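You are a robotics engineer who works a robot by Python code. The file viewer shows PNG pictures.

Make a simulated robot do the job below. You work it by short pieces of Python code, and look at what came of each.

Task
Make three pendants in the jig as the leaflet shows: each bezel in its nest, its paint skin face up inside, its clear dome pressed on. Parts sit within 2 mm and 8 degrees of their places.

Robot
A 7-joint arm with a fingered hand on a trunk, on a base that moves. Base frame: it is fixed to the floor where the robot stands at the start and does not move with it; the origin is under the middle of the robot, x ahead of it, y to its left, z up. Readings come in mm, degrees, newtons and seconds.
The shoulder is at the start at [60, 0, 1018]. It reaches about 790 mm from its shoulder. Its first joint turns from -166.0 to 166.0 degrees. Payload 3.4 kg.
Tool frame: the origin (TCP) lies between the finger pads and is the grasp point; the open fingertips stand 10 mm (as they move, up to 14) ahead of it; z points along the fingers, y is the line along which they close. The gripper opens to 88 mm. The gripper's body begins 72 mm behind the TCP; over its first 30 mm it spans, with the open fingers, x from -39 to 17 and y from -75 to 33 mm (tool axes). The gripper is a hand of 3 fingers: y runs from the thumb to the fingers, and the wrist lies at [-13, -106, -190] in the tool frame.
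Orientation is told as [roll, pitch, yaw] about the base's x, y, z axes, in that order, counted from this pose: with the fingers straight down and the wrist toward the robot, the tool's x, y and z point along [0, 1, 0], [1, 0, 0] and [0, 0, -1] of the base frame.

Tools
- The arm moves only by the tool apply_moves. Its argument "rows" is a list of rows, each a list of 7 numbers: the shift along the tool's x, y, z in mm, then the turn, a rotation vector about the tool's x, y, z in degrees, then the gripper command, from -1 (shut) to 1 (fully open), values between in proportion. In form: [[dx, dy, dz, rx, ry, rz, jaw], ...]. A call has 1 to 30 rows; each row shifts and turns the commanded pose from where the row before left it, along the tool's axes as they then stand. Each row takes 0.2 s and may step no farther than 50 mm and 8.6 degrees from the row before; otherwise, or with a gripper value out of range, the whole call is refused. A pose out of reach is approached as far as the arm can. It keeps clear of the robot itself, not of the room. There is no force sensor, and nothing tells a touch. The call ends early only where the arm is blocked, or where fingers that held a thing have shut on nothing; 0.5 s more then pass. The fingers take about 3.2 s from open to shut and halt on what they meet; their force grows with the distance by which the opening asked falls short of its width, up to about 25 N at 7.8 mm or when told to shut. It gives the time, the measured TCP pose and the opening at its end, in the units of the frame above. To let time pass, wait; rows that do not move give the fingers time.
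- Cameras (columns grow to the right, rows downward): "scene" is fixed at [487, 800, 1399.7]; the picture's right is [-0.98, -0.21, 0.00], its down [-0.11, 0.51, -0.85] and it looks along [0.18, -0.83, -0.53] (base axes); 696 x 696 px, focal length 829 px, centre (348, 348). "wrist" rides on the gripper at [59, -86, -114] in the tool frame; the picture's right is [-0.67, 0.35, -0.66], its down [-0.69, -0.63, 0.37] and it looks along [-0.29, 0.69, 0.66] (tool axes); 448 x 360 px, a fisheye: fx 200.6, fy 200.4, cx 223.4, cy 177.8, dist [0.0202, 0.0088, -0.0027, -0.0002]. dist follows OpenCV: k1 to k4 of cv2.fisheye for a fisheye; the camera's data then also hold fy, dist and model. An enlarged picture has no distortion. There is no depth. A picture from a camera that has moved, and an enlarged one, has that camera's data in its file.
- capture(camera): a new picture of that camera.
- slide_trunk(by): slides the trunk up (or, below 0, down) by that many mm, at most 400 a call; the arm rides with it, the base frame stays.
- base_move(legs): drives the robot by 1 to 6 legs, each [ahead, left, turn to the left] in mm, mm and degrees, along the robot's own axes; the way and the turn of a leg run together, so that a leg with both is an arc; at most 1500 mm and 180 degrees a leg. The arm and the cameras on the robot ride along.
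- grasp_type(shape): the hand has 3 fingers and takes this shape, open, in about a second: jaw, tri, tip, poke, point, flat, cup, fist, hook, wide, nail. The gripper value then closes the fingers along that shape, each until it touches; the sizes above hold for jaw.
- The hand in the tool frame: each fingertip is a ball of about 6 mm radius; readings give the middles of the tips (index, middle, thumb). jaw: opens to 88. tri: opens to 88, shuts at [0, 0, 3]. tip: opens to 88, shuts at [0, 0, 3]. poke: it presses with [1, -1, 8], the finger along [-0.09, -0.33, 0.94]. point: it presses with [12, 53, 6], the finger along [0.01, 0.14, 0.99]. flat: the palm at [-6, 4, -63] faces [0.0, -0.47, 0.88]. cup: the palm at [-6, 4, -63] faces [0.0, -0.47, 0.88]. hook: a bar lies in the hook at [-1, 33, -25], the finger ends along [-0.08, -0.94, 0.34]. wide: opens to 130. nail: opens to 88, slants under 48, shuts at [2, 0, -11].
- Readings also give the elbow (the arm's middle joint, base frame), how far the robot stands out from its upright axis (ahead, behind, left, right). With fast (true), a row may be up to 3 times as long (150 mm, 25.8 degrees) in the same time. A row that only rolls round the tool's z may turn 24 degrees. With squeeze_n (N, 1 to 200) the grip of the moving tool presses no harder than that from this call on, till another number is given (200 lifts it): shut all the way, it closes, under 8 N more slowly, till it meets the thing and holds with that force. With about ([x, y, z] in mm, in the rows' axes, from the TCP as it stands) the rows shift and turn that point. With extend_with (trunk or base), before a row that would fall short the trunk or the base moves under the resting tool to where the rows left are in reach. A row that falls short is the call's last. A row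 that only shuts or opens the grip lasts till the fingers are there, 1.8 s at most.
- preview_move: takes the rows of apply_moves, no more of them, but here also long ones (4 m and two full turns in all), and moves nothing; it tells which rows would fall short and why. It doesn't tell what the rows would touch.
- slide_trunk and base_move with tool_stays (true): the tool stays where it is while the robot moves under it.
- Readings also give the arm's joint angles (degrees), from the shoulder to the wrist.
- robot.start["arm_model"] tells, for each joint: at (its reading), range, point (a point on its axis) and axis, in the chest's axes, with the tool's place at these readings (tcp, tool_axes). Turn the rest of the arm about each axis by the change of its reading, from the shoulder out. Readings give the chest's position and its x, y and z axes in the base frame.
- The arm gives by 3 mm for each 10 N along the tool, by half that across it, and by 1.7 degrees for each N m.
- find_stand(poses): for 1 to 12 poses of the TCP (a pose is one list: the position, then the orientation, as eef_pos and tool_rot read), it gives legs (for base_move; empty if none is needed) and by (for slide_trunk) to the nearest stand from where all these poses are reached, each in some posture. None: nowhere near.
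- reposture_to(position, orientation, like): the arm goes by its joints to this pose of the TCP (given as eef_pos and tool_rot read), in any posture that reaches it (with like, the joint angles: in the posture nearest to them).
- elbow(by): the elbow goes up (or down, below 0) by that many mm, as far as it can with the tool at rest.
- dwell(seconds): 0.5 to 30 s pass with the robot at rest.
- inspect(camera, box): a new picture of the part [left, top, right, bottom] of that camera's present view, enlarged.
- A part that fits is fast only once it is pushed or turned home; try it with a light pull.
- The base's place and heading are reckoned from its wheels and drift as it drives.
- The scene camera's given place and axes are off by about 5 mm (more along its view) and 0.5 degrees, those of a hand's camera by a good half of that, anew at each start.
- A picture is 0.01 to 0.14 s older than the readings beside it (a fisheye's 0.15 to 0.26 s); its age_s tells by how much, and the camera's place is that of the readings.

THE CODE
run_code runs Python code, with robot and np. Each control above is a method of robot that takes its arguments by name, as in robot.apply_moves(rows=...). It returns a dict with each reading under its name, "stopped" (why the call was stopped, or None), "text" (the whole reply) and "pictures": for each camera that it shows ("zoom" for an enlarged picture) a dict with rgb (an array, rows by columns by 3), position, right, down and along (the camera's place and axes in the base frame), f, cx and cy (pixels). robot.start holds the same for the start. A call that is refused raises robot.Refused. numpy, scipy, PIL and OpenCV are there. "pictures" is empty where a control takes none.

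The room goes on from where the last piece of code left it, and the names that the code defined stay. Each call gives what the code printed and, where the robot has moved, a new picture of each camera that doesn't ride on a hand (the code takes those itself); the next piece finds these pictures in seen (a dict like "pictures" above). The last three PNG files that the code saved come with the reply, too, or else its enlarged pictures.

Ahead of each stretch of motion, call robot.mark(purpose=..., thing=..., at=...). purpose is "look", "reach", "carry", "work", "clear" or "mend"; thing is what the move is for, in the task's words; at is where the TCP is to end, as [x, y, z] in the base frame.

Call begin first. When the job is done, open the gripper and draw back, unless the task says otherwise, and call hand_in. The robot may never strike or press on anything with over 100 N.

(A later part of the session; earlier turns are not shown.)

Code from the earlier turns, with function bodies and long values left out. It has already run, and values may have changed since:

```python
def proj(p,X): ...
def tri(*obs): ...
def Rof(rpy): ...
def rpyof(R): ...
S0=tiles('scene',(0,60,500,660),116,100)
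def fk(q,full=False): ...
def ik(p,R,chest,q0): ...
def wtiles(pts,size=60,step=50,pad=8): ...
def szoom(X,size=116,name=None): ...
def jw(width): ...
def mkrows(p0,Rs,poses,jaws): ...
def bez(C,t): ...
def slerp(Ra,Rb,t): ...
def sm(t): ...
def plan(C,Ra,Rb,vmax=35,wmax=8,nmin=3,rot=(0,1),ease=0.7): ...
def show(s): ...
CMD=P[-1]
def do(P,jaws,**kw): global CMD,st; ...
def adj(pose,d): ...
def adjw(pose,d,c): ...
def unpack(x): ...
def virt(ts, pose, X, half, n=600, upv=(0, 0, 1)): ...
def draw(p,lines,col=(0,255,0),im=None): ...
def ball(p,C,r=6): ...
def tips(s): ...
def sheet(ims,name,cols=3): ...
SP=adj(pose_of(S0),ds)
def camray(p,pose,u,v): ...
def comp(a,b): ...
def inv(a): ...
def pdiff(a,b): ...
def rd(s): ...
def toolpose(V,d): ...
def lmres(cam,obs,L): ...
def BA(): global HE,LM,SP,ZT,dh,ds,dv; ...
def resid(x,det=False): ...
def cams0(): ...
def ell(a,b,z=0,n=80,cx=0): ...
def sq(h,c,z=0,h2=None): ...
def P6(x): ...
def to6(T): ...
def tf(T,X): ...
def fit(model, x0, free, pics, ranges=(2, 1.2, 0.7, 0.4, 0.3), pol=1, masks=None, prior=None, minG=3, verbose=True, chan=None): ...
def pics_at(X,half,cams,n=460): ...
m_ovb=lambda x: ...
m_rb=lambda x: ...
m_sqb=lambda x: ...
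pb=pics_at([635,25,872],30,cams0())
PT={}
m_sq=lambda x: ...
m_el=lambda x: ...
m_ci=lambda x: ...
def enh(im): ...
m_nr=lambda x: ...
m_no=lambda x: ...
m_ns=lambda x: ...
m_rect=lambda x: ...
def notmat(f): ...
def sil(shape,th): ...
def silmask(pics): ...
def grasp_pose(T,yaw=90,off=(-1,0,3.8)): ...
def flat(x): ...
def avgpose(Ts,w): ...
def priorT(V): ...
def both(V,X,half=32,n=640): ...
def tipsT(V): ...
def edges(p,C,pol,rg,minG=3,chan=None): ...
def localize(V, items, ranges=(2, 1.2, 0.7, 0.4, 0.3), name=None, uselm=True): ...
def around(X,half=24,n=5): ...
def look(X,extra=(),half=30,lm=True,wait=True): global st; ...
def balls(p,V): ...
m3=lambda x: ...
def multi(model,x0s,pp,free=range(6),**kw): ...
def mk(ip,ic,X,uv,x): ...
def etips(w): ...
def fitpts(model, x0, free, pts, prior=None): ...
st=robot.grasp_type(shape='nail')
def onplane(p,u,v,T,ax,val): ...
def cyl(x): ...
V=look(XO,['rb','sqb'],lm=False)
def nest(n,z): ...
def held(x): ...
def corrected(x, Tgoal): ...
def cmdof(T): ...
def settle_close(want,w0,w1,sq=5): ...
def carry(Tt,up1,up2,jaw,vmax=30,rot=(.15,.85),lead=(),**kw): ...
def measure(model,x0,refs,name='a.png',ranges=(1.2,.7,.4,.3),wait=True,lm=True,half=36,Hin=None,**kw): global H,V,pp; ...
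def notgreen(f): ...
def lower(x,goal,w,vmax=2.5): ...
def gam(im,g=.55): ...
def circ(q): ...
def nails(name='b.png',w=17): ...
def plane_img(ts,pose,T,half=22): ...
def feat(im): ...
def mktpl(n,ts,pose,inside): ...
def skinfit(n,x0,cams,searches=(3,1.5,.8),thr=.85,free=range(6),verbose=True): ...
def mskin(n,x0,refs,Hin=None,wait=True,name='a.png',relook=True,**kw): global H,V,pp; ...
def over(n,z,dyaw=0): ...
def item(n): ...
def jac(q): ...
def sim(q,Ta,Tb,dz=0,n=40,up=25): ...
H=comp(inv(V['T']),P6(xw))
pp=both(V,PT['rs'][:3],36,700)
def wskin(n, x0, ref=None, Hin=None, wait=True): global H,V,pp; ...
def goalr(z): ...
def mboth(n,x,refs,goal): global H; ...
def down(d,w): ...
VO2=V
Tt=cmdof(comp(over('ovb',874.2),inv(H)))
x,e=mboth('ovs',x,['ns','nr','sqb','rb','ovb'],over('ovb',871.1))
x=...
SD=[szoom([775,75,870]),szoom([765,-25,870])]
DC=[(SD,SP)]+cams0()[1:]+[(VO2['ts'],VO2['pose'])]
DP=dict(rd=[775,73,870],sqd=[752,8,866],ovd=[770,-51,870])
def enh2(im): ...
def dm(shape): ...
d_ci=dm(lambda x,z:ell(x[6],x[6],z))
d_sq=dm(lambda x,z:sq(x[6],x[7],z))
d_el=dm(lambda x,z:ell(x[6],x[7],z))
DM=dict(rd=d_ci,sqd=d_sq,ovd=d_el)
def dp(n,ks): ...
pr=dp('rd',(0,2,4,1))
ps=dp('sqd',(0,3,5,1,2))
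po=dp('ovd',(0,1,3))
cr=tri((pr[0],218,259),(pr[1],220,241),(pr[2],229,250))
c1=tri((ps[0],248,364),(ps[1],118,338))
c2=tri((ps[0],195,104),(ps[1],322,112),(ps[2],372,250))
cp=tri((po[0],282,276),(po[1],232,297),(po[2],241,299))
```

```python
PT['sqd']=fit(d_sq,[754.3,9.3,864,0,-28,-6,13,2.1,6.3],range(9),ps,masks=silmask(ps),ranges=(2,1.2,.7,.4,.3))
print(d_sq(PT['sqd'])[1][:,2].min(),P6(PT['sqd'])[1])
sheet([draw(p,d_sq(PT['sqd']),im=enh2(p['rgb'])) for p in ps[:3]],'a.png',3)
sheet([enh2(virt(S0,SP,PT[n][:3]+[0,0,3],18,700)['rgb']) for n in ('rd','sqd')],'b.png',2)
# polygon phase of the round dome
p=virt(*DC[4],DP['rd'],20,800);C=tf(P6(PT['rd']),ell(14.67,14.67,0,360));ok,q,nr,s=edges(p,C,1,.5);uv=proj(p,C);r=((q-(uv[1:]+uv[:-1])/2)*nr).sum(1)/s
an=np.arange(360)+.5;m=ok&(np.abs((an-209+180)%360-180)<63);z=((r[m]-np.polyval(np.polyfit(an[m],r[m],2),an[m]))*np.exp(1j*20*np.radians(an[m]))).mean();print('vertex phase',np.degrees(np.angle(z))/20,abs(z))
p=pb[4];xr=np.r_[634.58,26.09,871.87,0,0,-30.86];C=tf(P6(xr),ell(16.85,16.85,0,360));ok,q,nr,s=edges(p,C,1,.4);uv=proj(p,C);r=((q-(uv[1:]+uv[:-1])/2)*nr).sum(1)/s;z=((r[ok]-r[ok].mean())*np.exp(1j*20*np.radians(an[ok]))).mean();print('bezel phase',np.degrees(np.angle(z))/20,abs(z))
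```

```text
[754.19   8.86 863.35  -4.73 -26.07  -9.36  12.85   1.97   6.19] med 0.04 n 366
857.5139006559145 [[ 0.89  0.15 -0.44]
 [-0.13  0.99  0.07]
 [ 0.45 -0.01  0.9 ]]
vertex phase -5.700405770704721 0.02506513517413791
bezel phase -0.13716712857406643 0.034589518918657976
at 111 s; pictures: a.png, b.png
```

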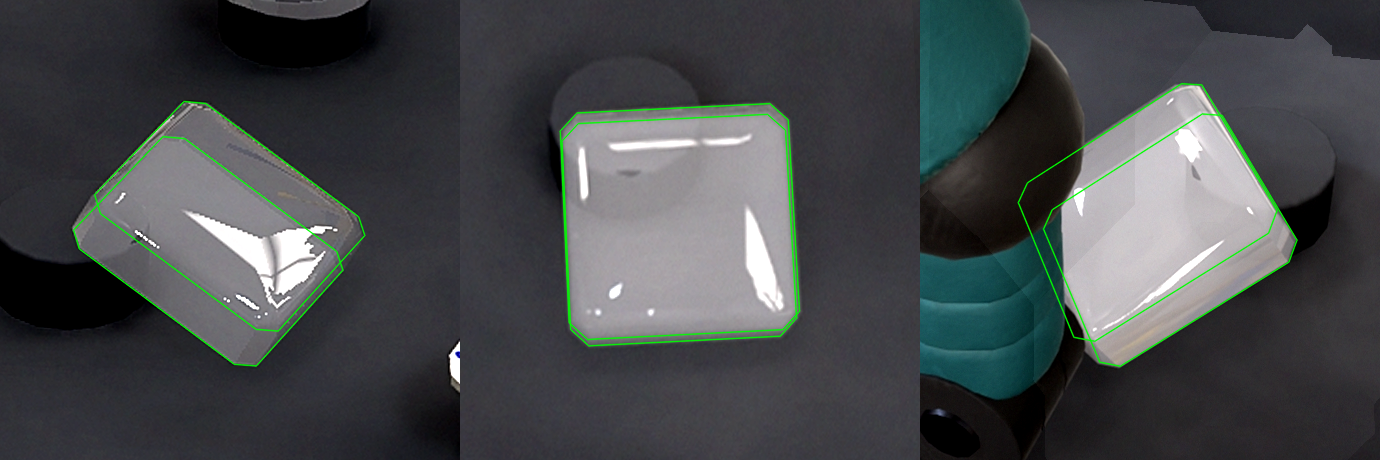

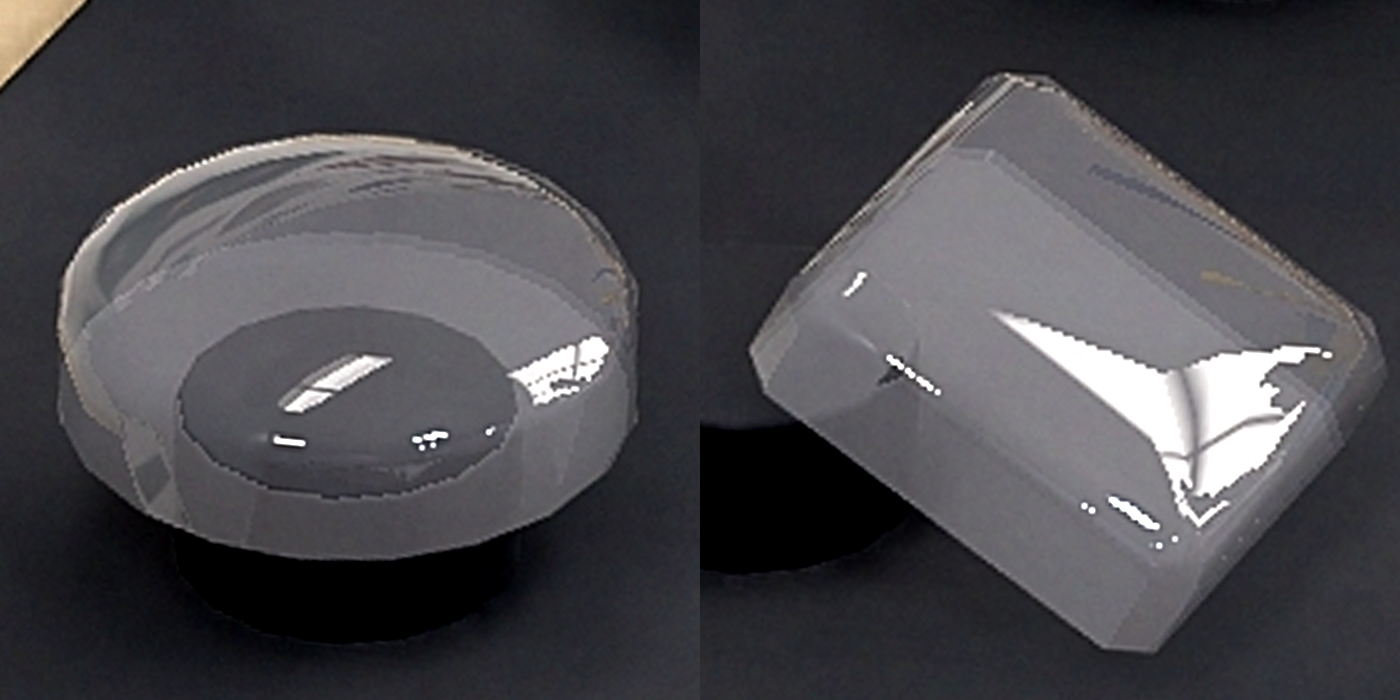

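```python
PT['rd'][5]=-5.7
OFF=np.array([.5,-.6,1.6])
G=grasp_pose(flat(PT['rd']),yaw=82,off=(1.7,-.4,-.6));print(G[0],rpyof(G[1]))
robot.mark(purpose='reach',thing='round clear dome',at=G[0].tolist())
carry(cmdof(G),24,26,jw(33),vmax=30)
def mdome(n,x0,refs=(),Hin=None,wait=True,free=range(6),ranges=(2,1.2,.7,.4,.3),name='a.png',**kw):
    global V,pp,H
    V=look(x0,refs,wait=wait)
    if wait: show(st)
    localize(V,[item(k) for k in refs])
    if Hin is not None: x0=np.r_[to6(comp(V['T'],Hin)),x0[6:]]
    pp=both(V,x0[:3]+[0,0,3],30,700)
    x=fit(DM[n],x0,free,pp,ranges=ranges,masks=silmask(pp),**kw);H=comp(inv(V['T']),P6(x))
    print('in tool',H[0],rpyof(H[1].T))
    sheet([draw(p,DM[n](x),im=enh(p['rgb'])) for p in pp],name,2)
    return x
x=mdome('rd',PT['rd'],free=range(3))
```

```text
[777.73  73.69 865.78] [ 0.   0.  76.3]
{'stopped': None, 'time': 114.0, 'eef_pos': [778.1, 73.0, 863.6], 'tool_rot': [0.2, 0.2, 76.2], 'width': 32.3, 'fingertips': [[1.0, 21.8, -10.8], [-7.6, -2.9, -39.5], [1.3, -24.0, -10.3]], 'joint angles': [10.2, 44.9, -3.1, 74.8, 43.2, 66.7, -108.4]}
cmd [777.23  74.29 864.18] [ 0.   0.  76.3]
{'stopped': None, 'time': 114.5, 'eef_pos': [778.1, 73.2, 863.7], 'tool_rot': [0.2, 0.2, 76.2], 'width': 32.3, 'fingertips': [[1.0, 21.8, -10.8], [-7.6, -2.9, -39.5], [1.3, -24.0, -10.3]], 'joint angles': [10.2, 44.9, -3.1, 74.8, 43.2, 66.6, -108.4]}
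true-cmd [ 0.85 -1.02  0.05 -0.21  0.28 -0.01] read-cmd [ 1.26 -0.69 -0.76 -0.12  0.24 -0.13] med 0.012 [] [0, 1, 2, 3, 5, 8, 15, 17]
[775.94  73.74 866.45   0.     0.    -5.7   14.67   0.     6.37] med 0.06 n 143
in tool [ 2.19 -0.06 -2.22] [ 0.22  0.27 81.99]
at 114 s; pictures: scene, a.png
```

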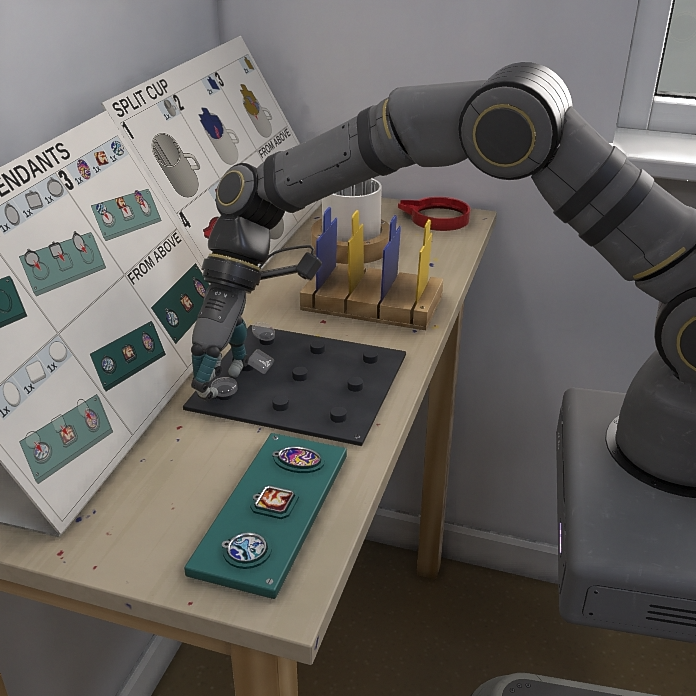

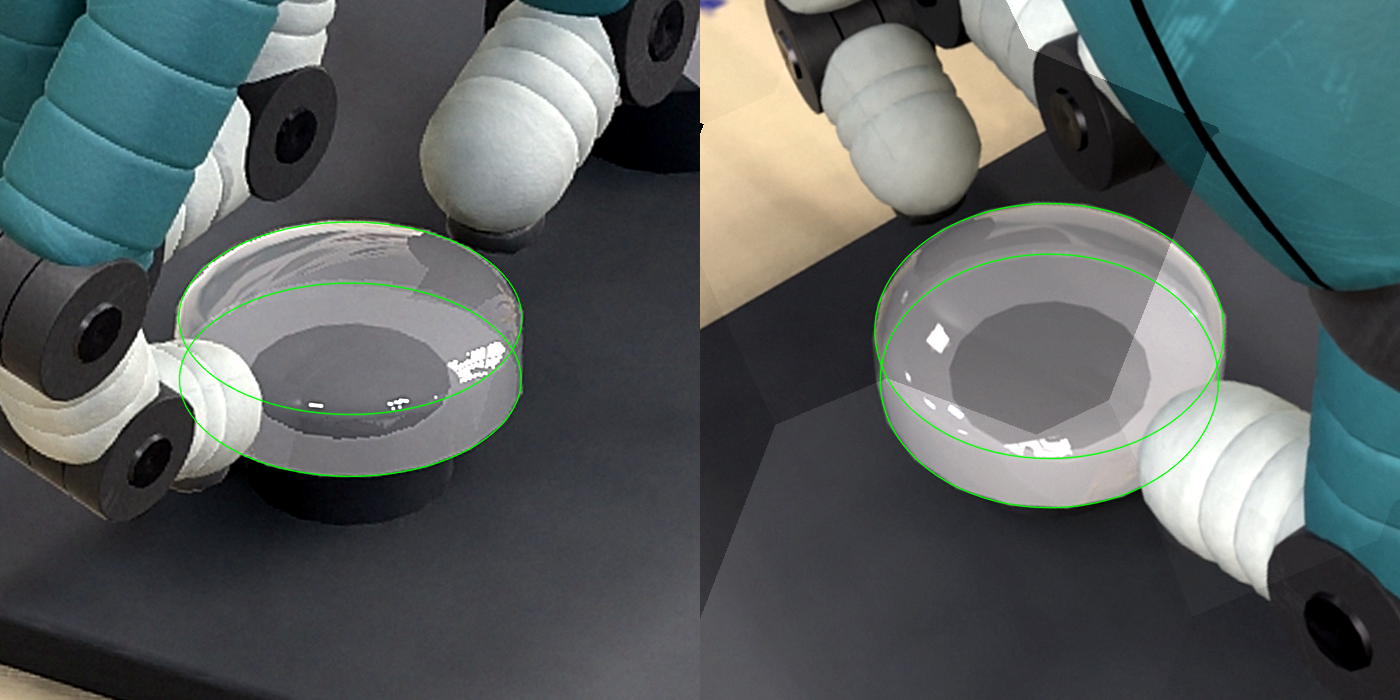

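```python
H=comp(inv(V['T']),P6(PT['rd']))
do([(CMD[0]+V['T'][1]@(H[0]-[1.9,-.3,-.9]),CMD[1])],jw(33))
x=mdome('rd',PT['rd'],free=range(3))
if abs(H[0][2]+.7)<.6:
    do([CMD],jw(16),squeeze_n=4)
    x=mdome('rd',PT['rd']);nails(w=18)
```

```text
{'stopped': None, 'time': 115.0, 'eef_pos': [778.2, 74.2, 865.6], 'tool_rot': [0.2, 0.2, 76.2], 'width': 32.3, 'fingertips': [[1.0, 21.8, -10.8], [-7.6, -2.9, -39.5], [1.3, -24.0, -10.3]], 'joint angles': [10.2, 44.7, -3.1, 74.8, 43.2, 66.8, -108.3]}
cmd [777.05  74.57 865.42] [ 0.   0.  76.3]
{'stopped': None, 'time': 115.5, 'eef_pos': [778.2, 74.1, 865.7], 'tool_rot': [0.2, 0.2, 76.2], 'width': 32.3, 'fingertips': [[1.0, 21.8, -10.8], [-7.6, -2.9, -39.5], [1.3, -24.0, -10.3]], 'joint angles': [10.2, 44.7, -3.1, 74.8, 43.2, 66.8, -108.2]}
true-cmd [ 1.01 -0.95  0.6  -0.22  0.29  0.  ] read-cmd [ 0.79 -0.17  0.65 -0.08  0.25 -0.13] med 0.009 [] [0, 1, 2, 3, 5, 8, 15, 17]
[775.98  73.72 866.43   0.     0.    -5.7   14.67   0.     6.37] med 0.052 n 144
in tool [ 2.05 -0.39 -0.39] [ 0.23  0.28 82.  ]
{'stopped': None, 'time': 116.7, 'eef_pos': [778.2, 74.1, 866.0], 'tool_rot': [0.2, 0.2, 76.2], 'width': 23.5, 'fingertips': [[0.9, 17.7, -10.2], [-7.9, -3.2, -44.4], [1.5, -19.0, -10.7]], 'joint angles': [10.2, 44.7, -3.1, 74.8, 43.2, 66.8, -108.2]}
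cmd [777.05  74.57 865.42] [ 0.   0.  76.3]
{'stopped': None, 'time': 117.2, 'eef_pos': [778.3, 74.0, 866.1], 'tool_rot': [0.2, 0.2, 76.2], 'width': 23.6, 'fingertips': [[2.1, 17.8, -10.1], [-7.8, -3.1, -45.6], [1.5, -19.8, -10.4]], 'joint angles': [10.2, 44.7, -3.1, 74.7, 43.2, 66.8, -108.2]}
true-cmd [ 1.01 -1.16  1.1  -0.21  0.29  0.01] read-cmd [ 0.87 -0.26  1.08 -0.07  0.24 -0.13] med 0.019 [] [0, 1, 2, 3, 5, 8, 15, 16]
[775.71  73.47 866.49  -1.02   0.27  -3.97  14.67   0.     6.37] med 0.046 n 142
in tool [ 2.3  -0.5   0.04] [ 0.21 -0.79 80.28]
at 117 s; pictures: scene, a.png, b.png
```

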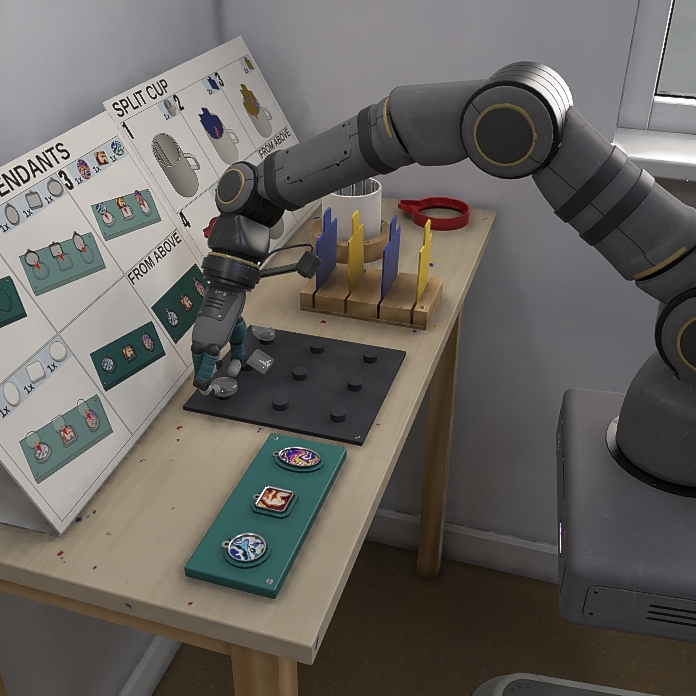

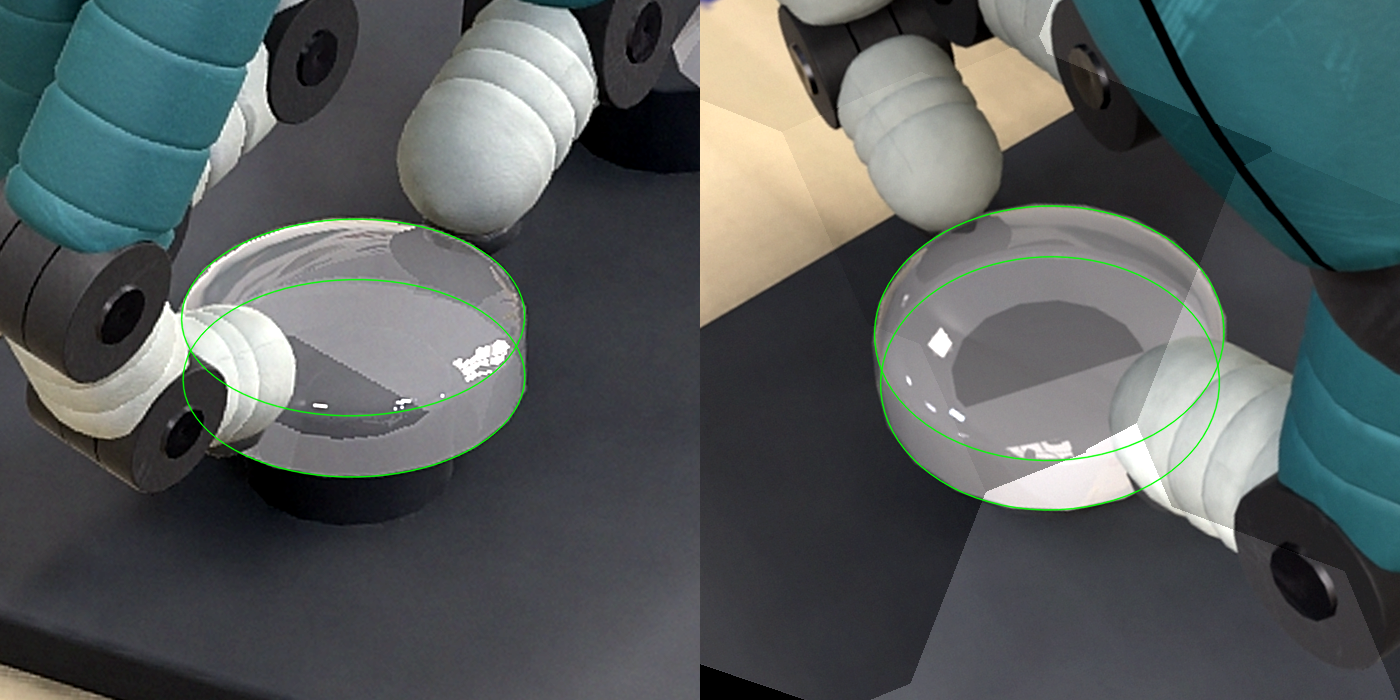

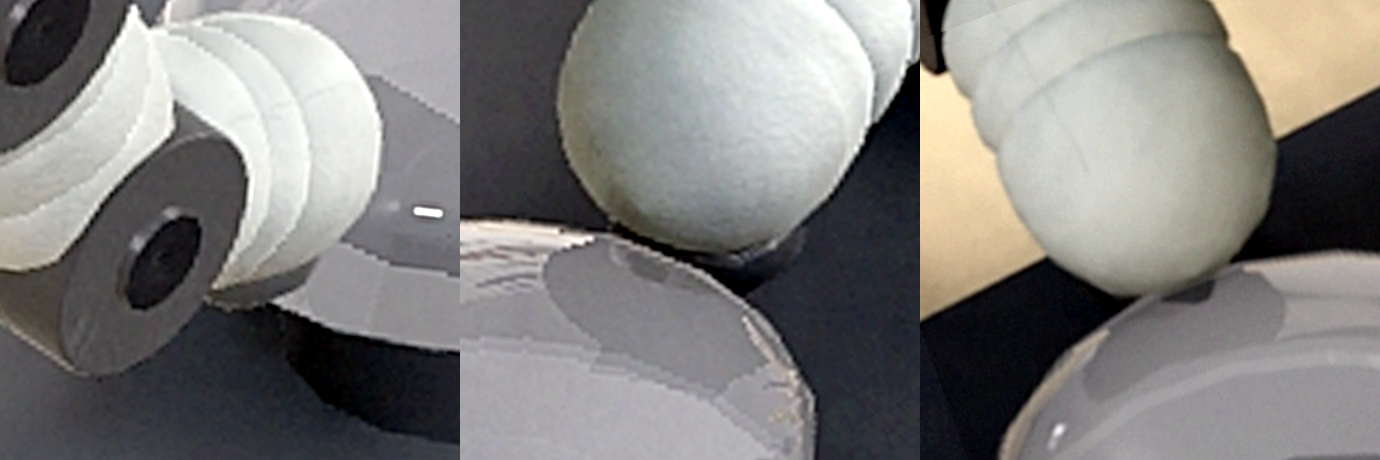

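```python
x[5]=-5.7;H0=comp(inv(V['T']),P6(x))
robot.mark(purpose='carry',thing='round clear dome',at=[678,303,866])
do([(CMD[0]+[0,0,h],CMD[1]) for h in (1.5,4)],jw(16))
x=mdome('rd',x,Hin=H0,free=range(5))
```

```text
{'stopped': None, 'time': 118.0, 'eef_pos': [778.2, 75.1, 869.5], 'tool_rot': [0.2, 0.2, 76.2], 'width': 23.1, 'fingertips': [[2.1, 17.8, -10.1], [-7.8, -3.1, -45.6], [1.5, -19.8, -10.4]], 'joint angles': [10.1, 44.3, -3.1, 74.7, 43.0, 67.1, -107.8]}
cmd [777.05  74.57 869.42] [ 0.   0.  76.3]
{'stopped': None, 'time': 118.5, 'eef_pos': [778.2, 75.0, 869.6], 'tool_rot': [0.2, 0.2, 76.2], 'width': 23.1, 'fingertips': [[2.1, 17.8, -10.1], [-7.8, -3.1, -45.6], [1.5, -19.8, -10.4]], 'joint angles': [10.1, 44.3, -3.1, 74.7, 43.0, 67.2, -107.8]}
true-cmd [ 0.74 -0.93  1.03 -0.23  0.24 -0.04] read-cmd [ 1.33  0.02  0.22 -0.08  0.3  -0.09] med 0.024 [] [0, 1, 2, 3, 5, 8, 15, 16]
[775.52  73.9  870.18  -1.12   0.89  -5.75  14.67   0.     6.37] med 0.058 n 140
in tool [ 2.26 -0.29  0.28] [-0.42 -1.02 82.02]
at 118 s; pictures: scene, a.png
```

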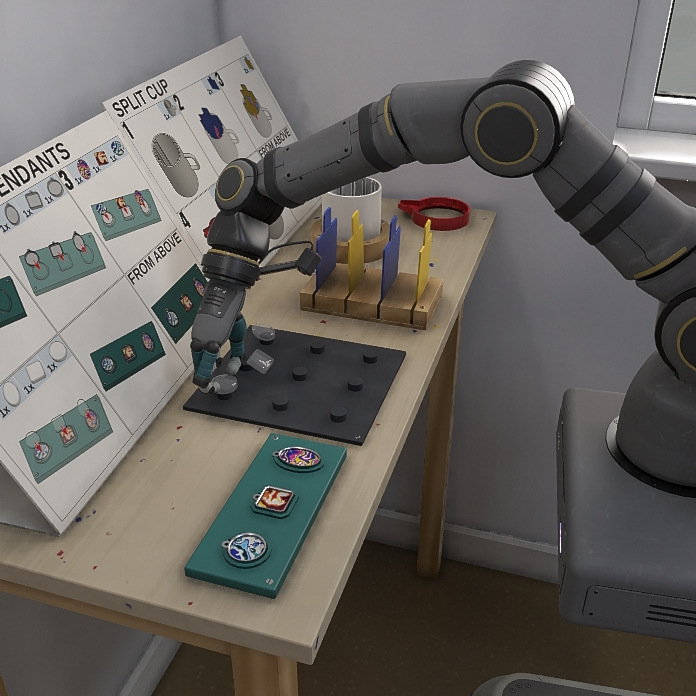

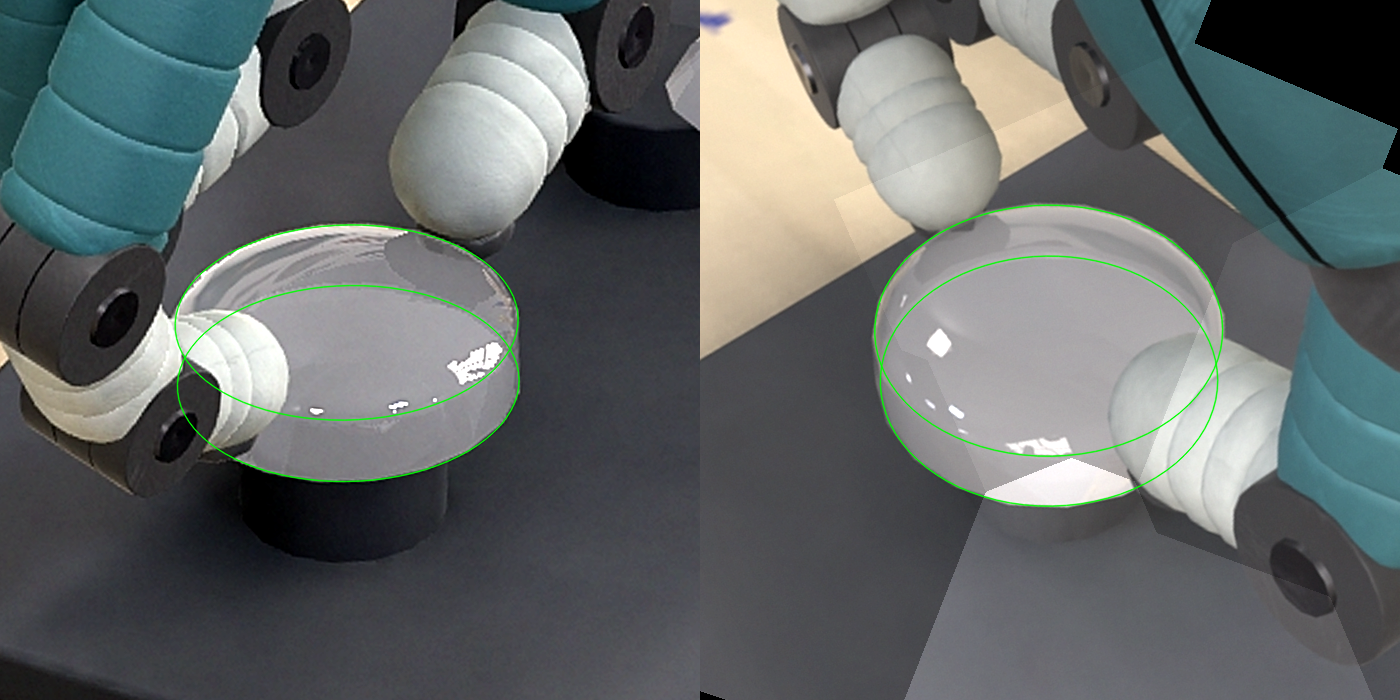

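```python
H1=H;x=mdome('rd',x,Hin=H1,free=range(5),name='b.png')
assert abs(H[0][2]-H1[0][2])<.08
H0=H;OFF=np.array([-.3,-1.5,1.2])
Tt=cmdof(comp(over('rb',871.5),inv(H)))
robot.mark(purpose='carry',thing='round clear dome',at=(Tt[0]-[0,0,5]).tolist())
carry(Tt,16,16,jw(16),vmax=38)
x=mdome('rd',held(x),['nr','rb','ns','sqb'],Hin=H0,free=range(5),ranges=(.7,.4,.3),pol=0)
print('err',pdiff(P6(x),over('rb',866.05)),'by grip',pdiff(comp(V['T'],H0),over('rb',866.05)))
```

```text
{'stopped': None, 'time': 119.0, 'eef_pos': [778.2, 75.0, 869.5], 'tool_rot': [0.2, 0.2, 76.2], 'width': 23.1, 'fingertips': [[2.1, 17.8, -10.1], [-7.8, -3.1, -45.6], [1.5, -19.8, -10.4]], 'joint angles': [10.1, 44.3, -3.1, 74.7, 43.0, 67.1, -107.8]}
true-cmd [ 0.88 -0.75  0.73 -0.22  0.24 -0.03] read-cmd [ 1.33  0.02  0.12 -0.08  0.3  -0.09] med 0.021 [] [0, 1, 2, 3, 5, 8, 12, 15, 16]
[775.46  73.93 870.13  -1.29   1.32  -5.74  14.67   0.     6.37] med 0.046 n 137
in tool [ 2.43 -0.48  0.02] [-0.8  -1.3  82.03]
Traceback (most recent call last):
  File "code89", line 3, in <module>
    assert abs(H[0][2]-H1[0][2])<.08
           ^^^^^^^^^^^^^^^^^^^^^^^^^
AssertionError
at 119 s; pictures: scene, b.png
```

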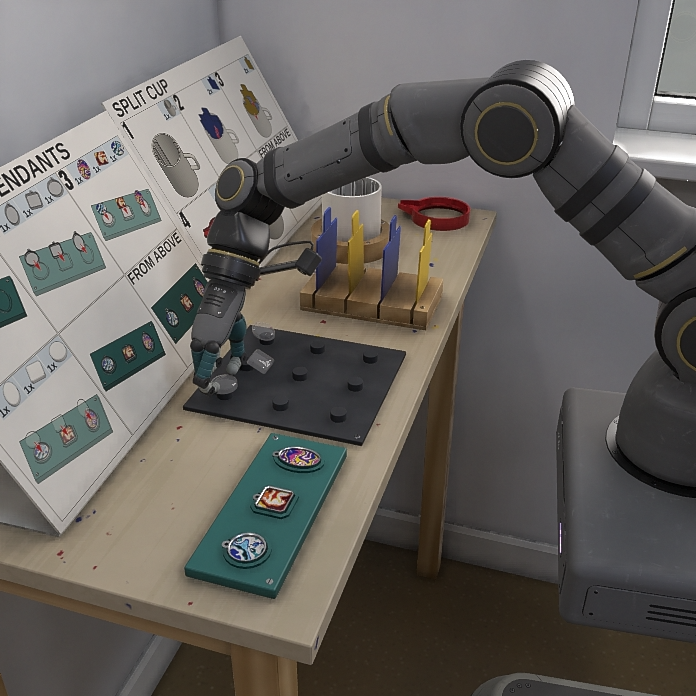

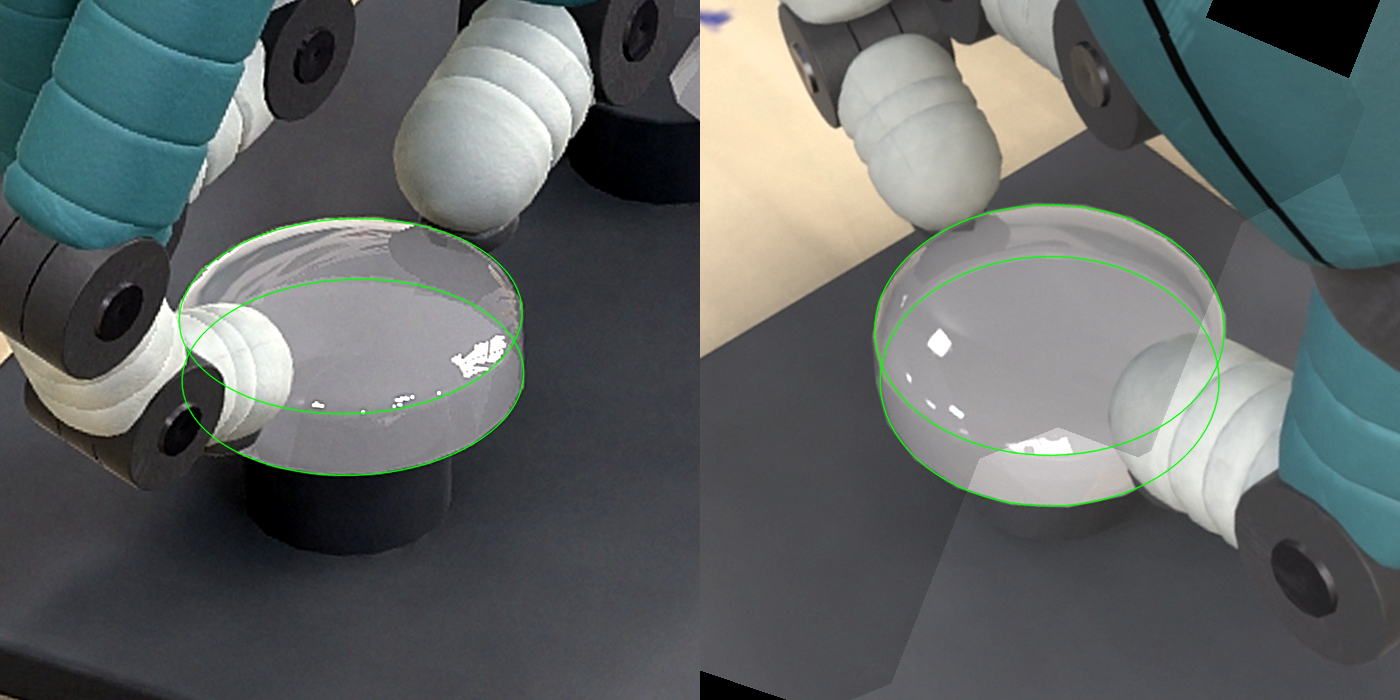

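```python
H0=H;OFF=np.array([-.3,-1.5,1.2])
Tt=cmdof(comp(over('rb',872),inv(H)))
robot.mark(purpose='carry',thing='round clear dome',at=(Tt[0]-[0,0,5]).tolist())
carry(Tt,16,16,jw(16),vmax=38)
x=mdome('rd',held(x),['nr','rb','ns','sqb'],Hin=H0,free=range(5),ranges=(.7,.4,.3),pol=0)
print('err',pdiff(P6(x),over('rb',866.05)),'by grip',pdiff(comp(V['T'],H0),over('rb',866.05)))
sheet([enh(p['rgb']) for p in both(V,x[:3]+[0,0,2],22,700)],'b.png',2)
```

```text
{'stopped': None, 'time': 122.2, 'eef_pos': [678.6, 303.8, 870.5], 'tool_rot': [-0.7, -1.3, 76.1], 'width': 22.4, 'fingertips': [[2.7, 17.1, -9.9], [-7.5, -2.1, -46.5], [1.7, -20.1, -10.1]], 'joint angles': [-11.6, 25.9, 7.1, 105.5, 50.8, 38.0, -97.0]}
cmd [678.92 304.81 870.87] [-0.8  -1.3  76.07]
{'stopped': None, 'time': 122.7, 'eef_pos': [678.7, 303.8, 870.5], 'tool_rot': [-0.7, -1.3, 76.1], 'width': 22.4, 'fingertips': [[2.7, 17.1, -9.9], [-7.5, -2.1, -46.5], [1.7, -20.1, -10.1]], 'joint angles': [-11.6, 25.9, 7.1, 105.5, 50.8, 38.0, -97.0]}
true-cmd [-0.25 -1.79  0.12 -0.01  0.16  0.16] read-cmd [ 0.65 -0.96 -0.11  0.03  0.1   0.05] med 0.03 [37, 46, 58, 15, 68, 42, 77, 14] [0, 1, 2, 15]
[675.49 302.69 870.65   1.78   2.56  -5.8   14.67   0.     6.37] med 0.058 n 96
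in tool [ 3.01 -1.08  0.28] [-3.56 -0.13 82.02]
err [-0.66 -0.74  4.6   1.79  2.56  0.2 ] by grip [ 0.05 -0.3   4.87 -0.01  0.16  0.16]
at 123 s; pictures: scene, a.png, b.png
```

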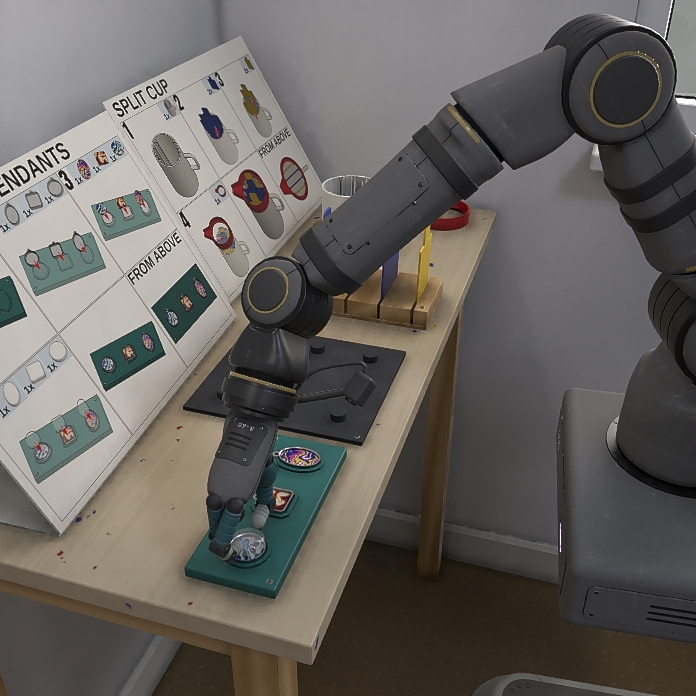

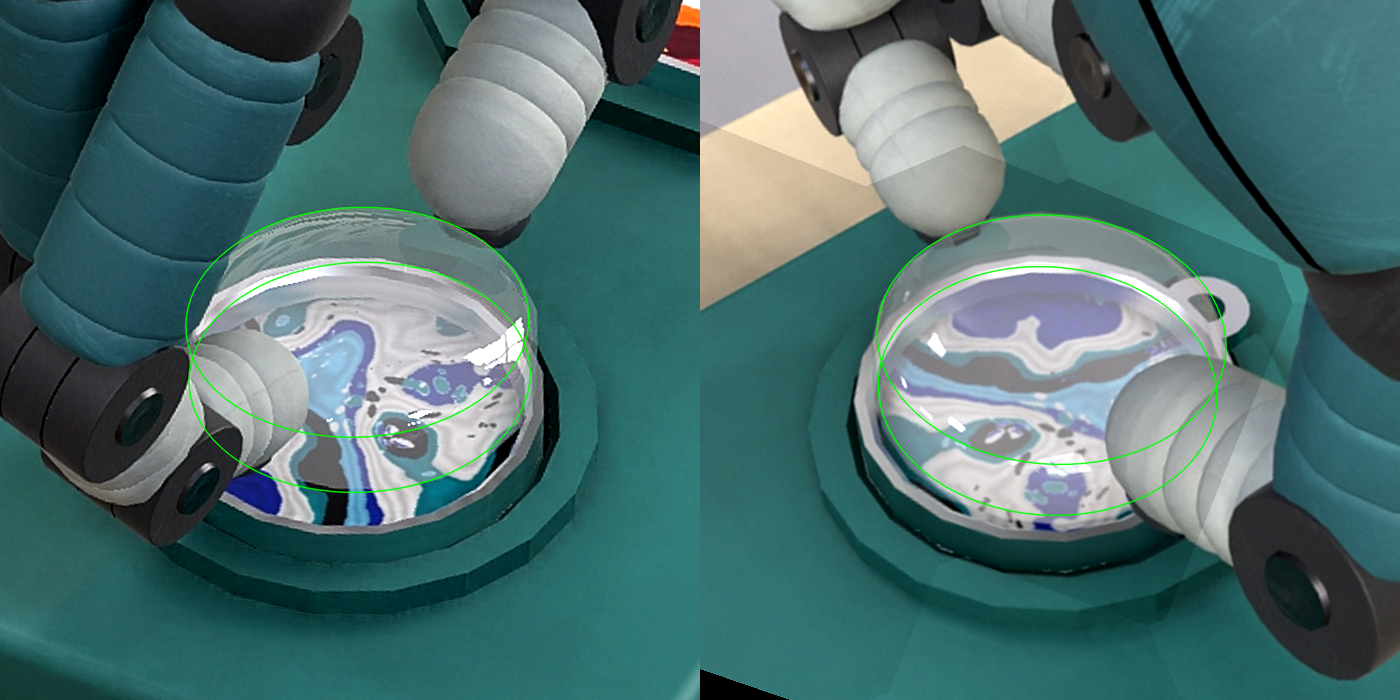

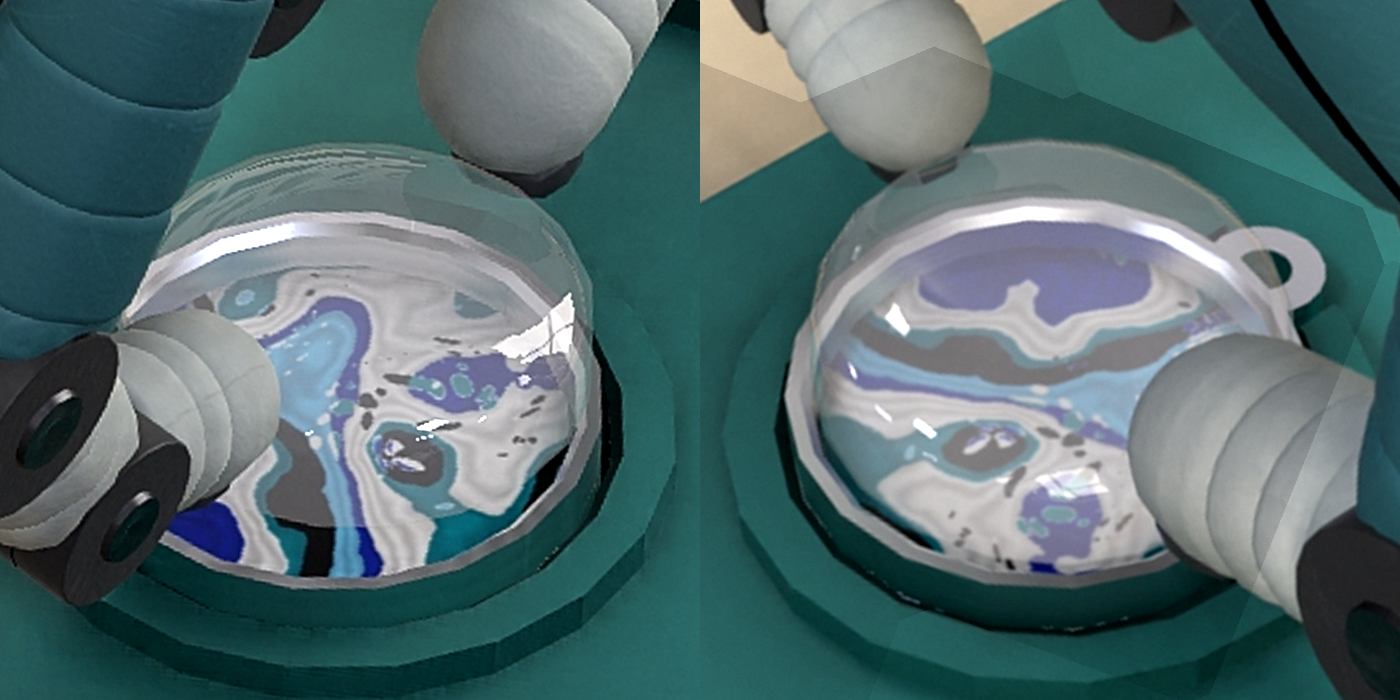

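```python
def whit(f): return 10+60*np.log((f.min(2)+10)/10)
pp=both(V,x[:3]+[0,0,2],22,700)
x1=fitpts(d_ci,x,range(5),[(pp[0],0,[(190,198),(255,160),(350,142),(440,151),(520,188),(577,246)]),(pp[0],1,[(240,512),(310,527),(372,527),(440,511),(530,466),(570,428)]),(pp[1],0,[(128,250),(165,196),(260,150),(345,141),(440,160),(520,216)]),(pp[1],1,[(135,450),(185,505),(345,563),(440,543)])])
x1=fit(d_ci,x1,range(5),pp,ranges=(.5,.3),masks=silmask(pp),chan=whit)
print('err',pdiff(P6(x1),over('rb',866.05)));H=comp(inv(V['T']),P6(x1));print(H[0],rpyof(H[1].T))
sheet([draw(p,d_ci(x1),im=enh(p['rgb'])) for p in pp],'a.png',2)
```

```text
[674.93 302.65 870.84   3.09   3.76  -5.8   14.67   0.     6.37] 0.55
[675.17 302.54 870.71   3.55  -0.07  -5.8   14.67   0.     6.37] med 0.05 n 106
err [-0.98 -0.89  4.66  3.55 -0.08  0.15]
[ 3.29 -1.3   0.21] [-1.42  2.21 82.02]
at 123 s; pictures: a.png
```

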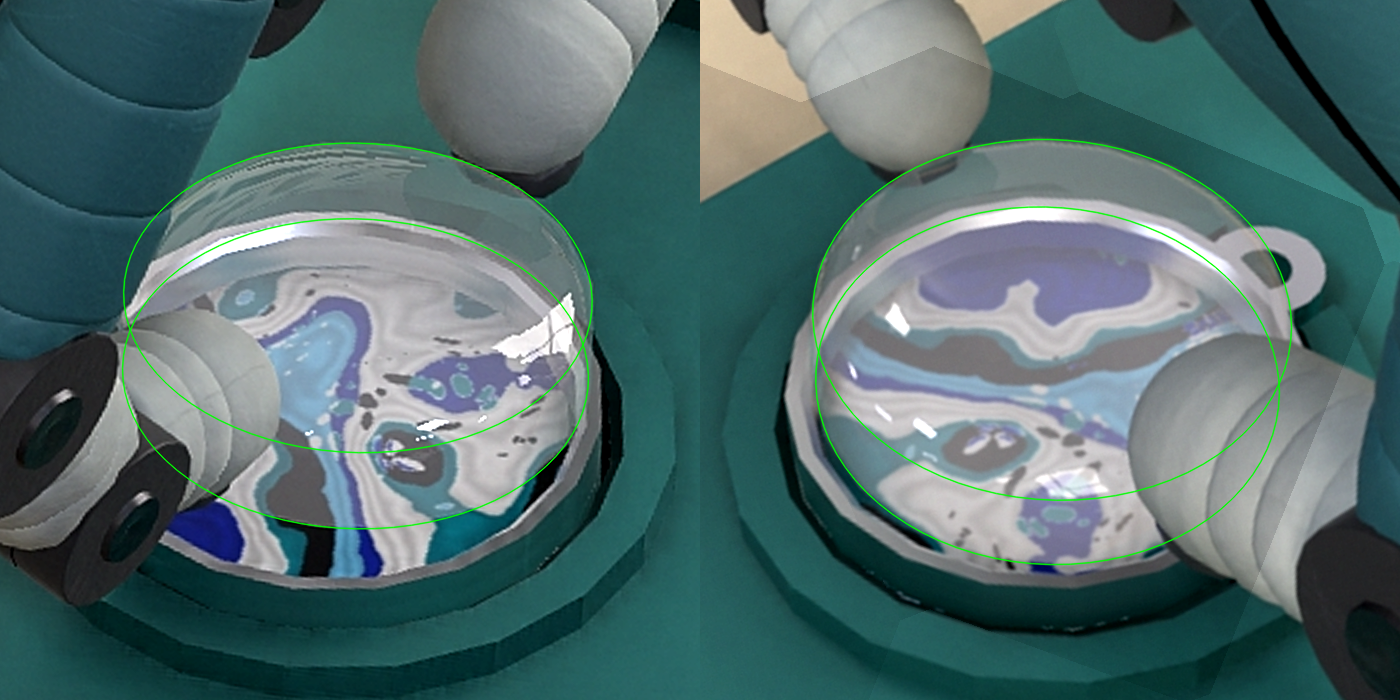

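```python
x1[3:5]=[1.2,2];H0=H
g=over('rb',865.8);g=(g[0]+[-.1,-.1,0],g[1])
lower(x1,g,16,vmax=3)
x=mdome('rd',np.r_[to6(over('rb',866.2)),x[6:]],['nr','ns','sqb'],free=range(5),ranges=(1.2,.7,.4,.3),chan=whit)
xb=fit(m_rb,PT['rb'],range(6),pp,ranges=(.7,.4,.3),chan=notgreen)
print('err',pdiff(P6(x),over('rb',866.05)),'by grip',pdiff(comp(V['T'],H0),over('rb',866.05)))
sheet([enh(p['rgb']) for p in both(V,x[:3]+[0,0,2],22,700)],'b.png',2)
```

```text
{'stopped': None, 'time': 123.6, 'eef_pos': [680.7, 305.0, 867.8], 'tool_rot': [-2.7, -0.6, 76.0], 'width': 22.4, 'fingertips': [[2.7, 17.1, -9.9], [-7.5, -2.1, -46.5], [1.7, -20.1, -10.1]], 'joint angles': [-12.2, 25.5, 7.3, 106.5, 50.6, 35.4, -97.7]}
cmd [679.79 305.6  866.07] [-3.03 -0.62 75.93]
{'stopped': None, 'time': 124.1, 'eef_pos': [680.5, 304.9, 867.7], 'tool_rot': [-2.7, -0.6, 76.0], 'width': 22.8, 'fingertips': [[2.7, 17.1, -9.9], [-7.5, -2.1, -46.5], [1.7, -20.2, -10.9]], 'joint angles': [-12.3, 25.5, 7.3, 106.6, 50.6, 35.4, -97.7]}
true-cmd [-0.56 -1.88  1.47 -0.04  0.33  0.28] read-cmd [ 0.43 -0.59  1.54  0.08  0.33  0.17] med 0.027 [40, 34, 64, 42, 77, 12] [0, 1, 2, 8, 15]
[676.05 303.67 866.49   4.47  -3.92  -5.96  14.67   0.     6.37] med 0.072 n 98
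in tool [ 3.13 -0.81  0.9 ] [ 0.03  4.77 82.42]
[675.82 302.94 868.79  -0.    -0.33  -6.46  16.85  17.    19.78   4.27  -3.17] med 0.04 n 123
err [-0.1   0.24  0.44  4.47 -3.92 -0.15] by grip [-0.41 -0.2   1.12  2.32 -1.91  0.16]
at 124 s; pictures: scene, a.png, b.png
```

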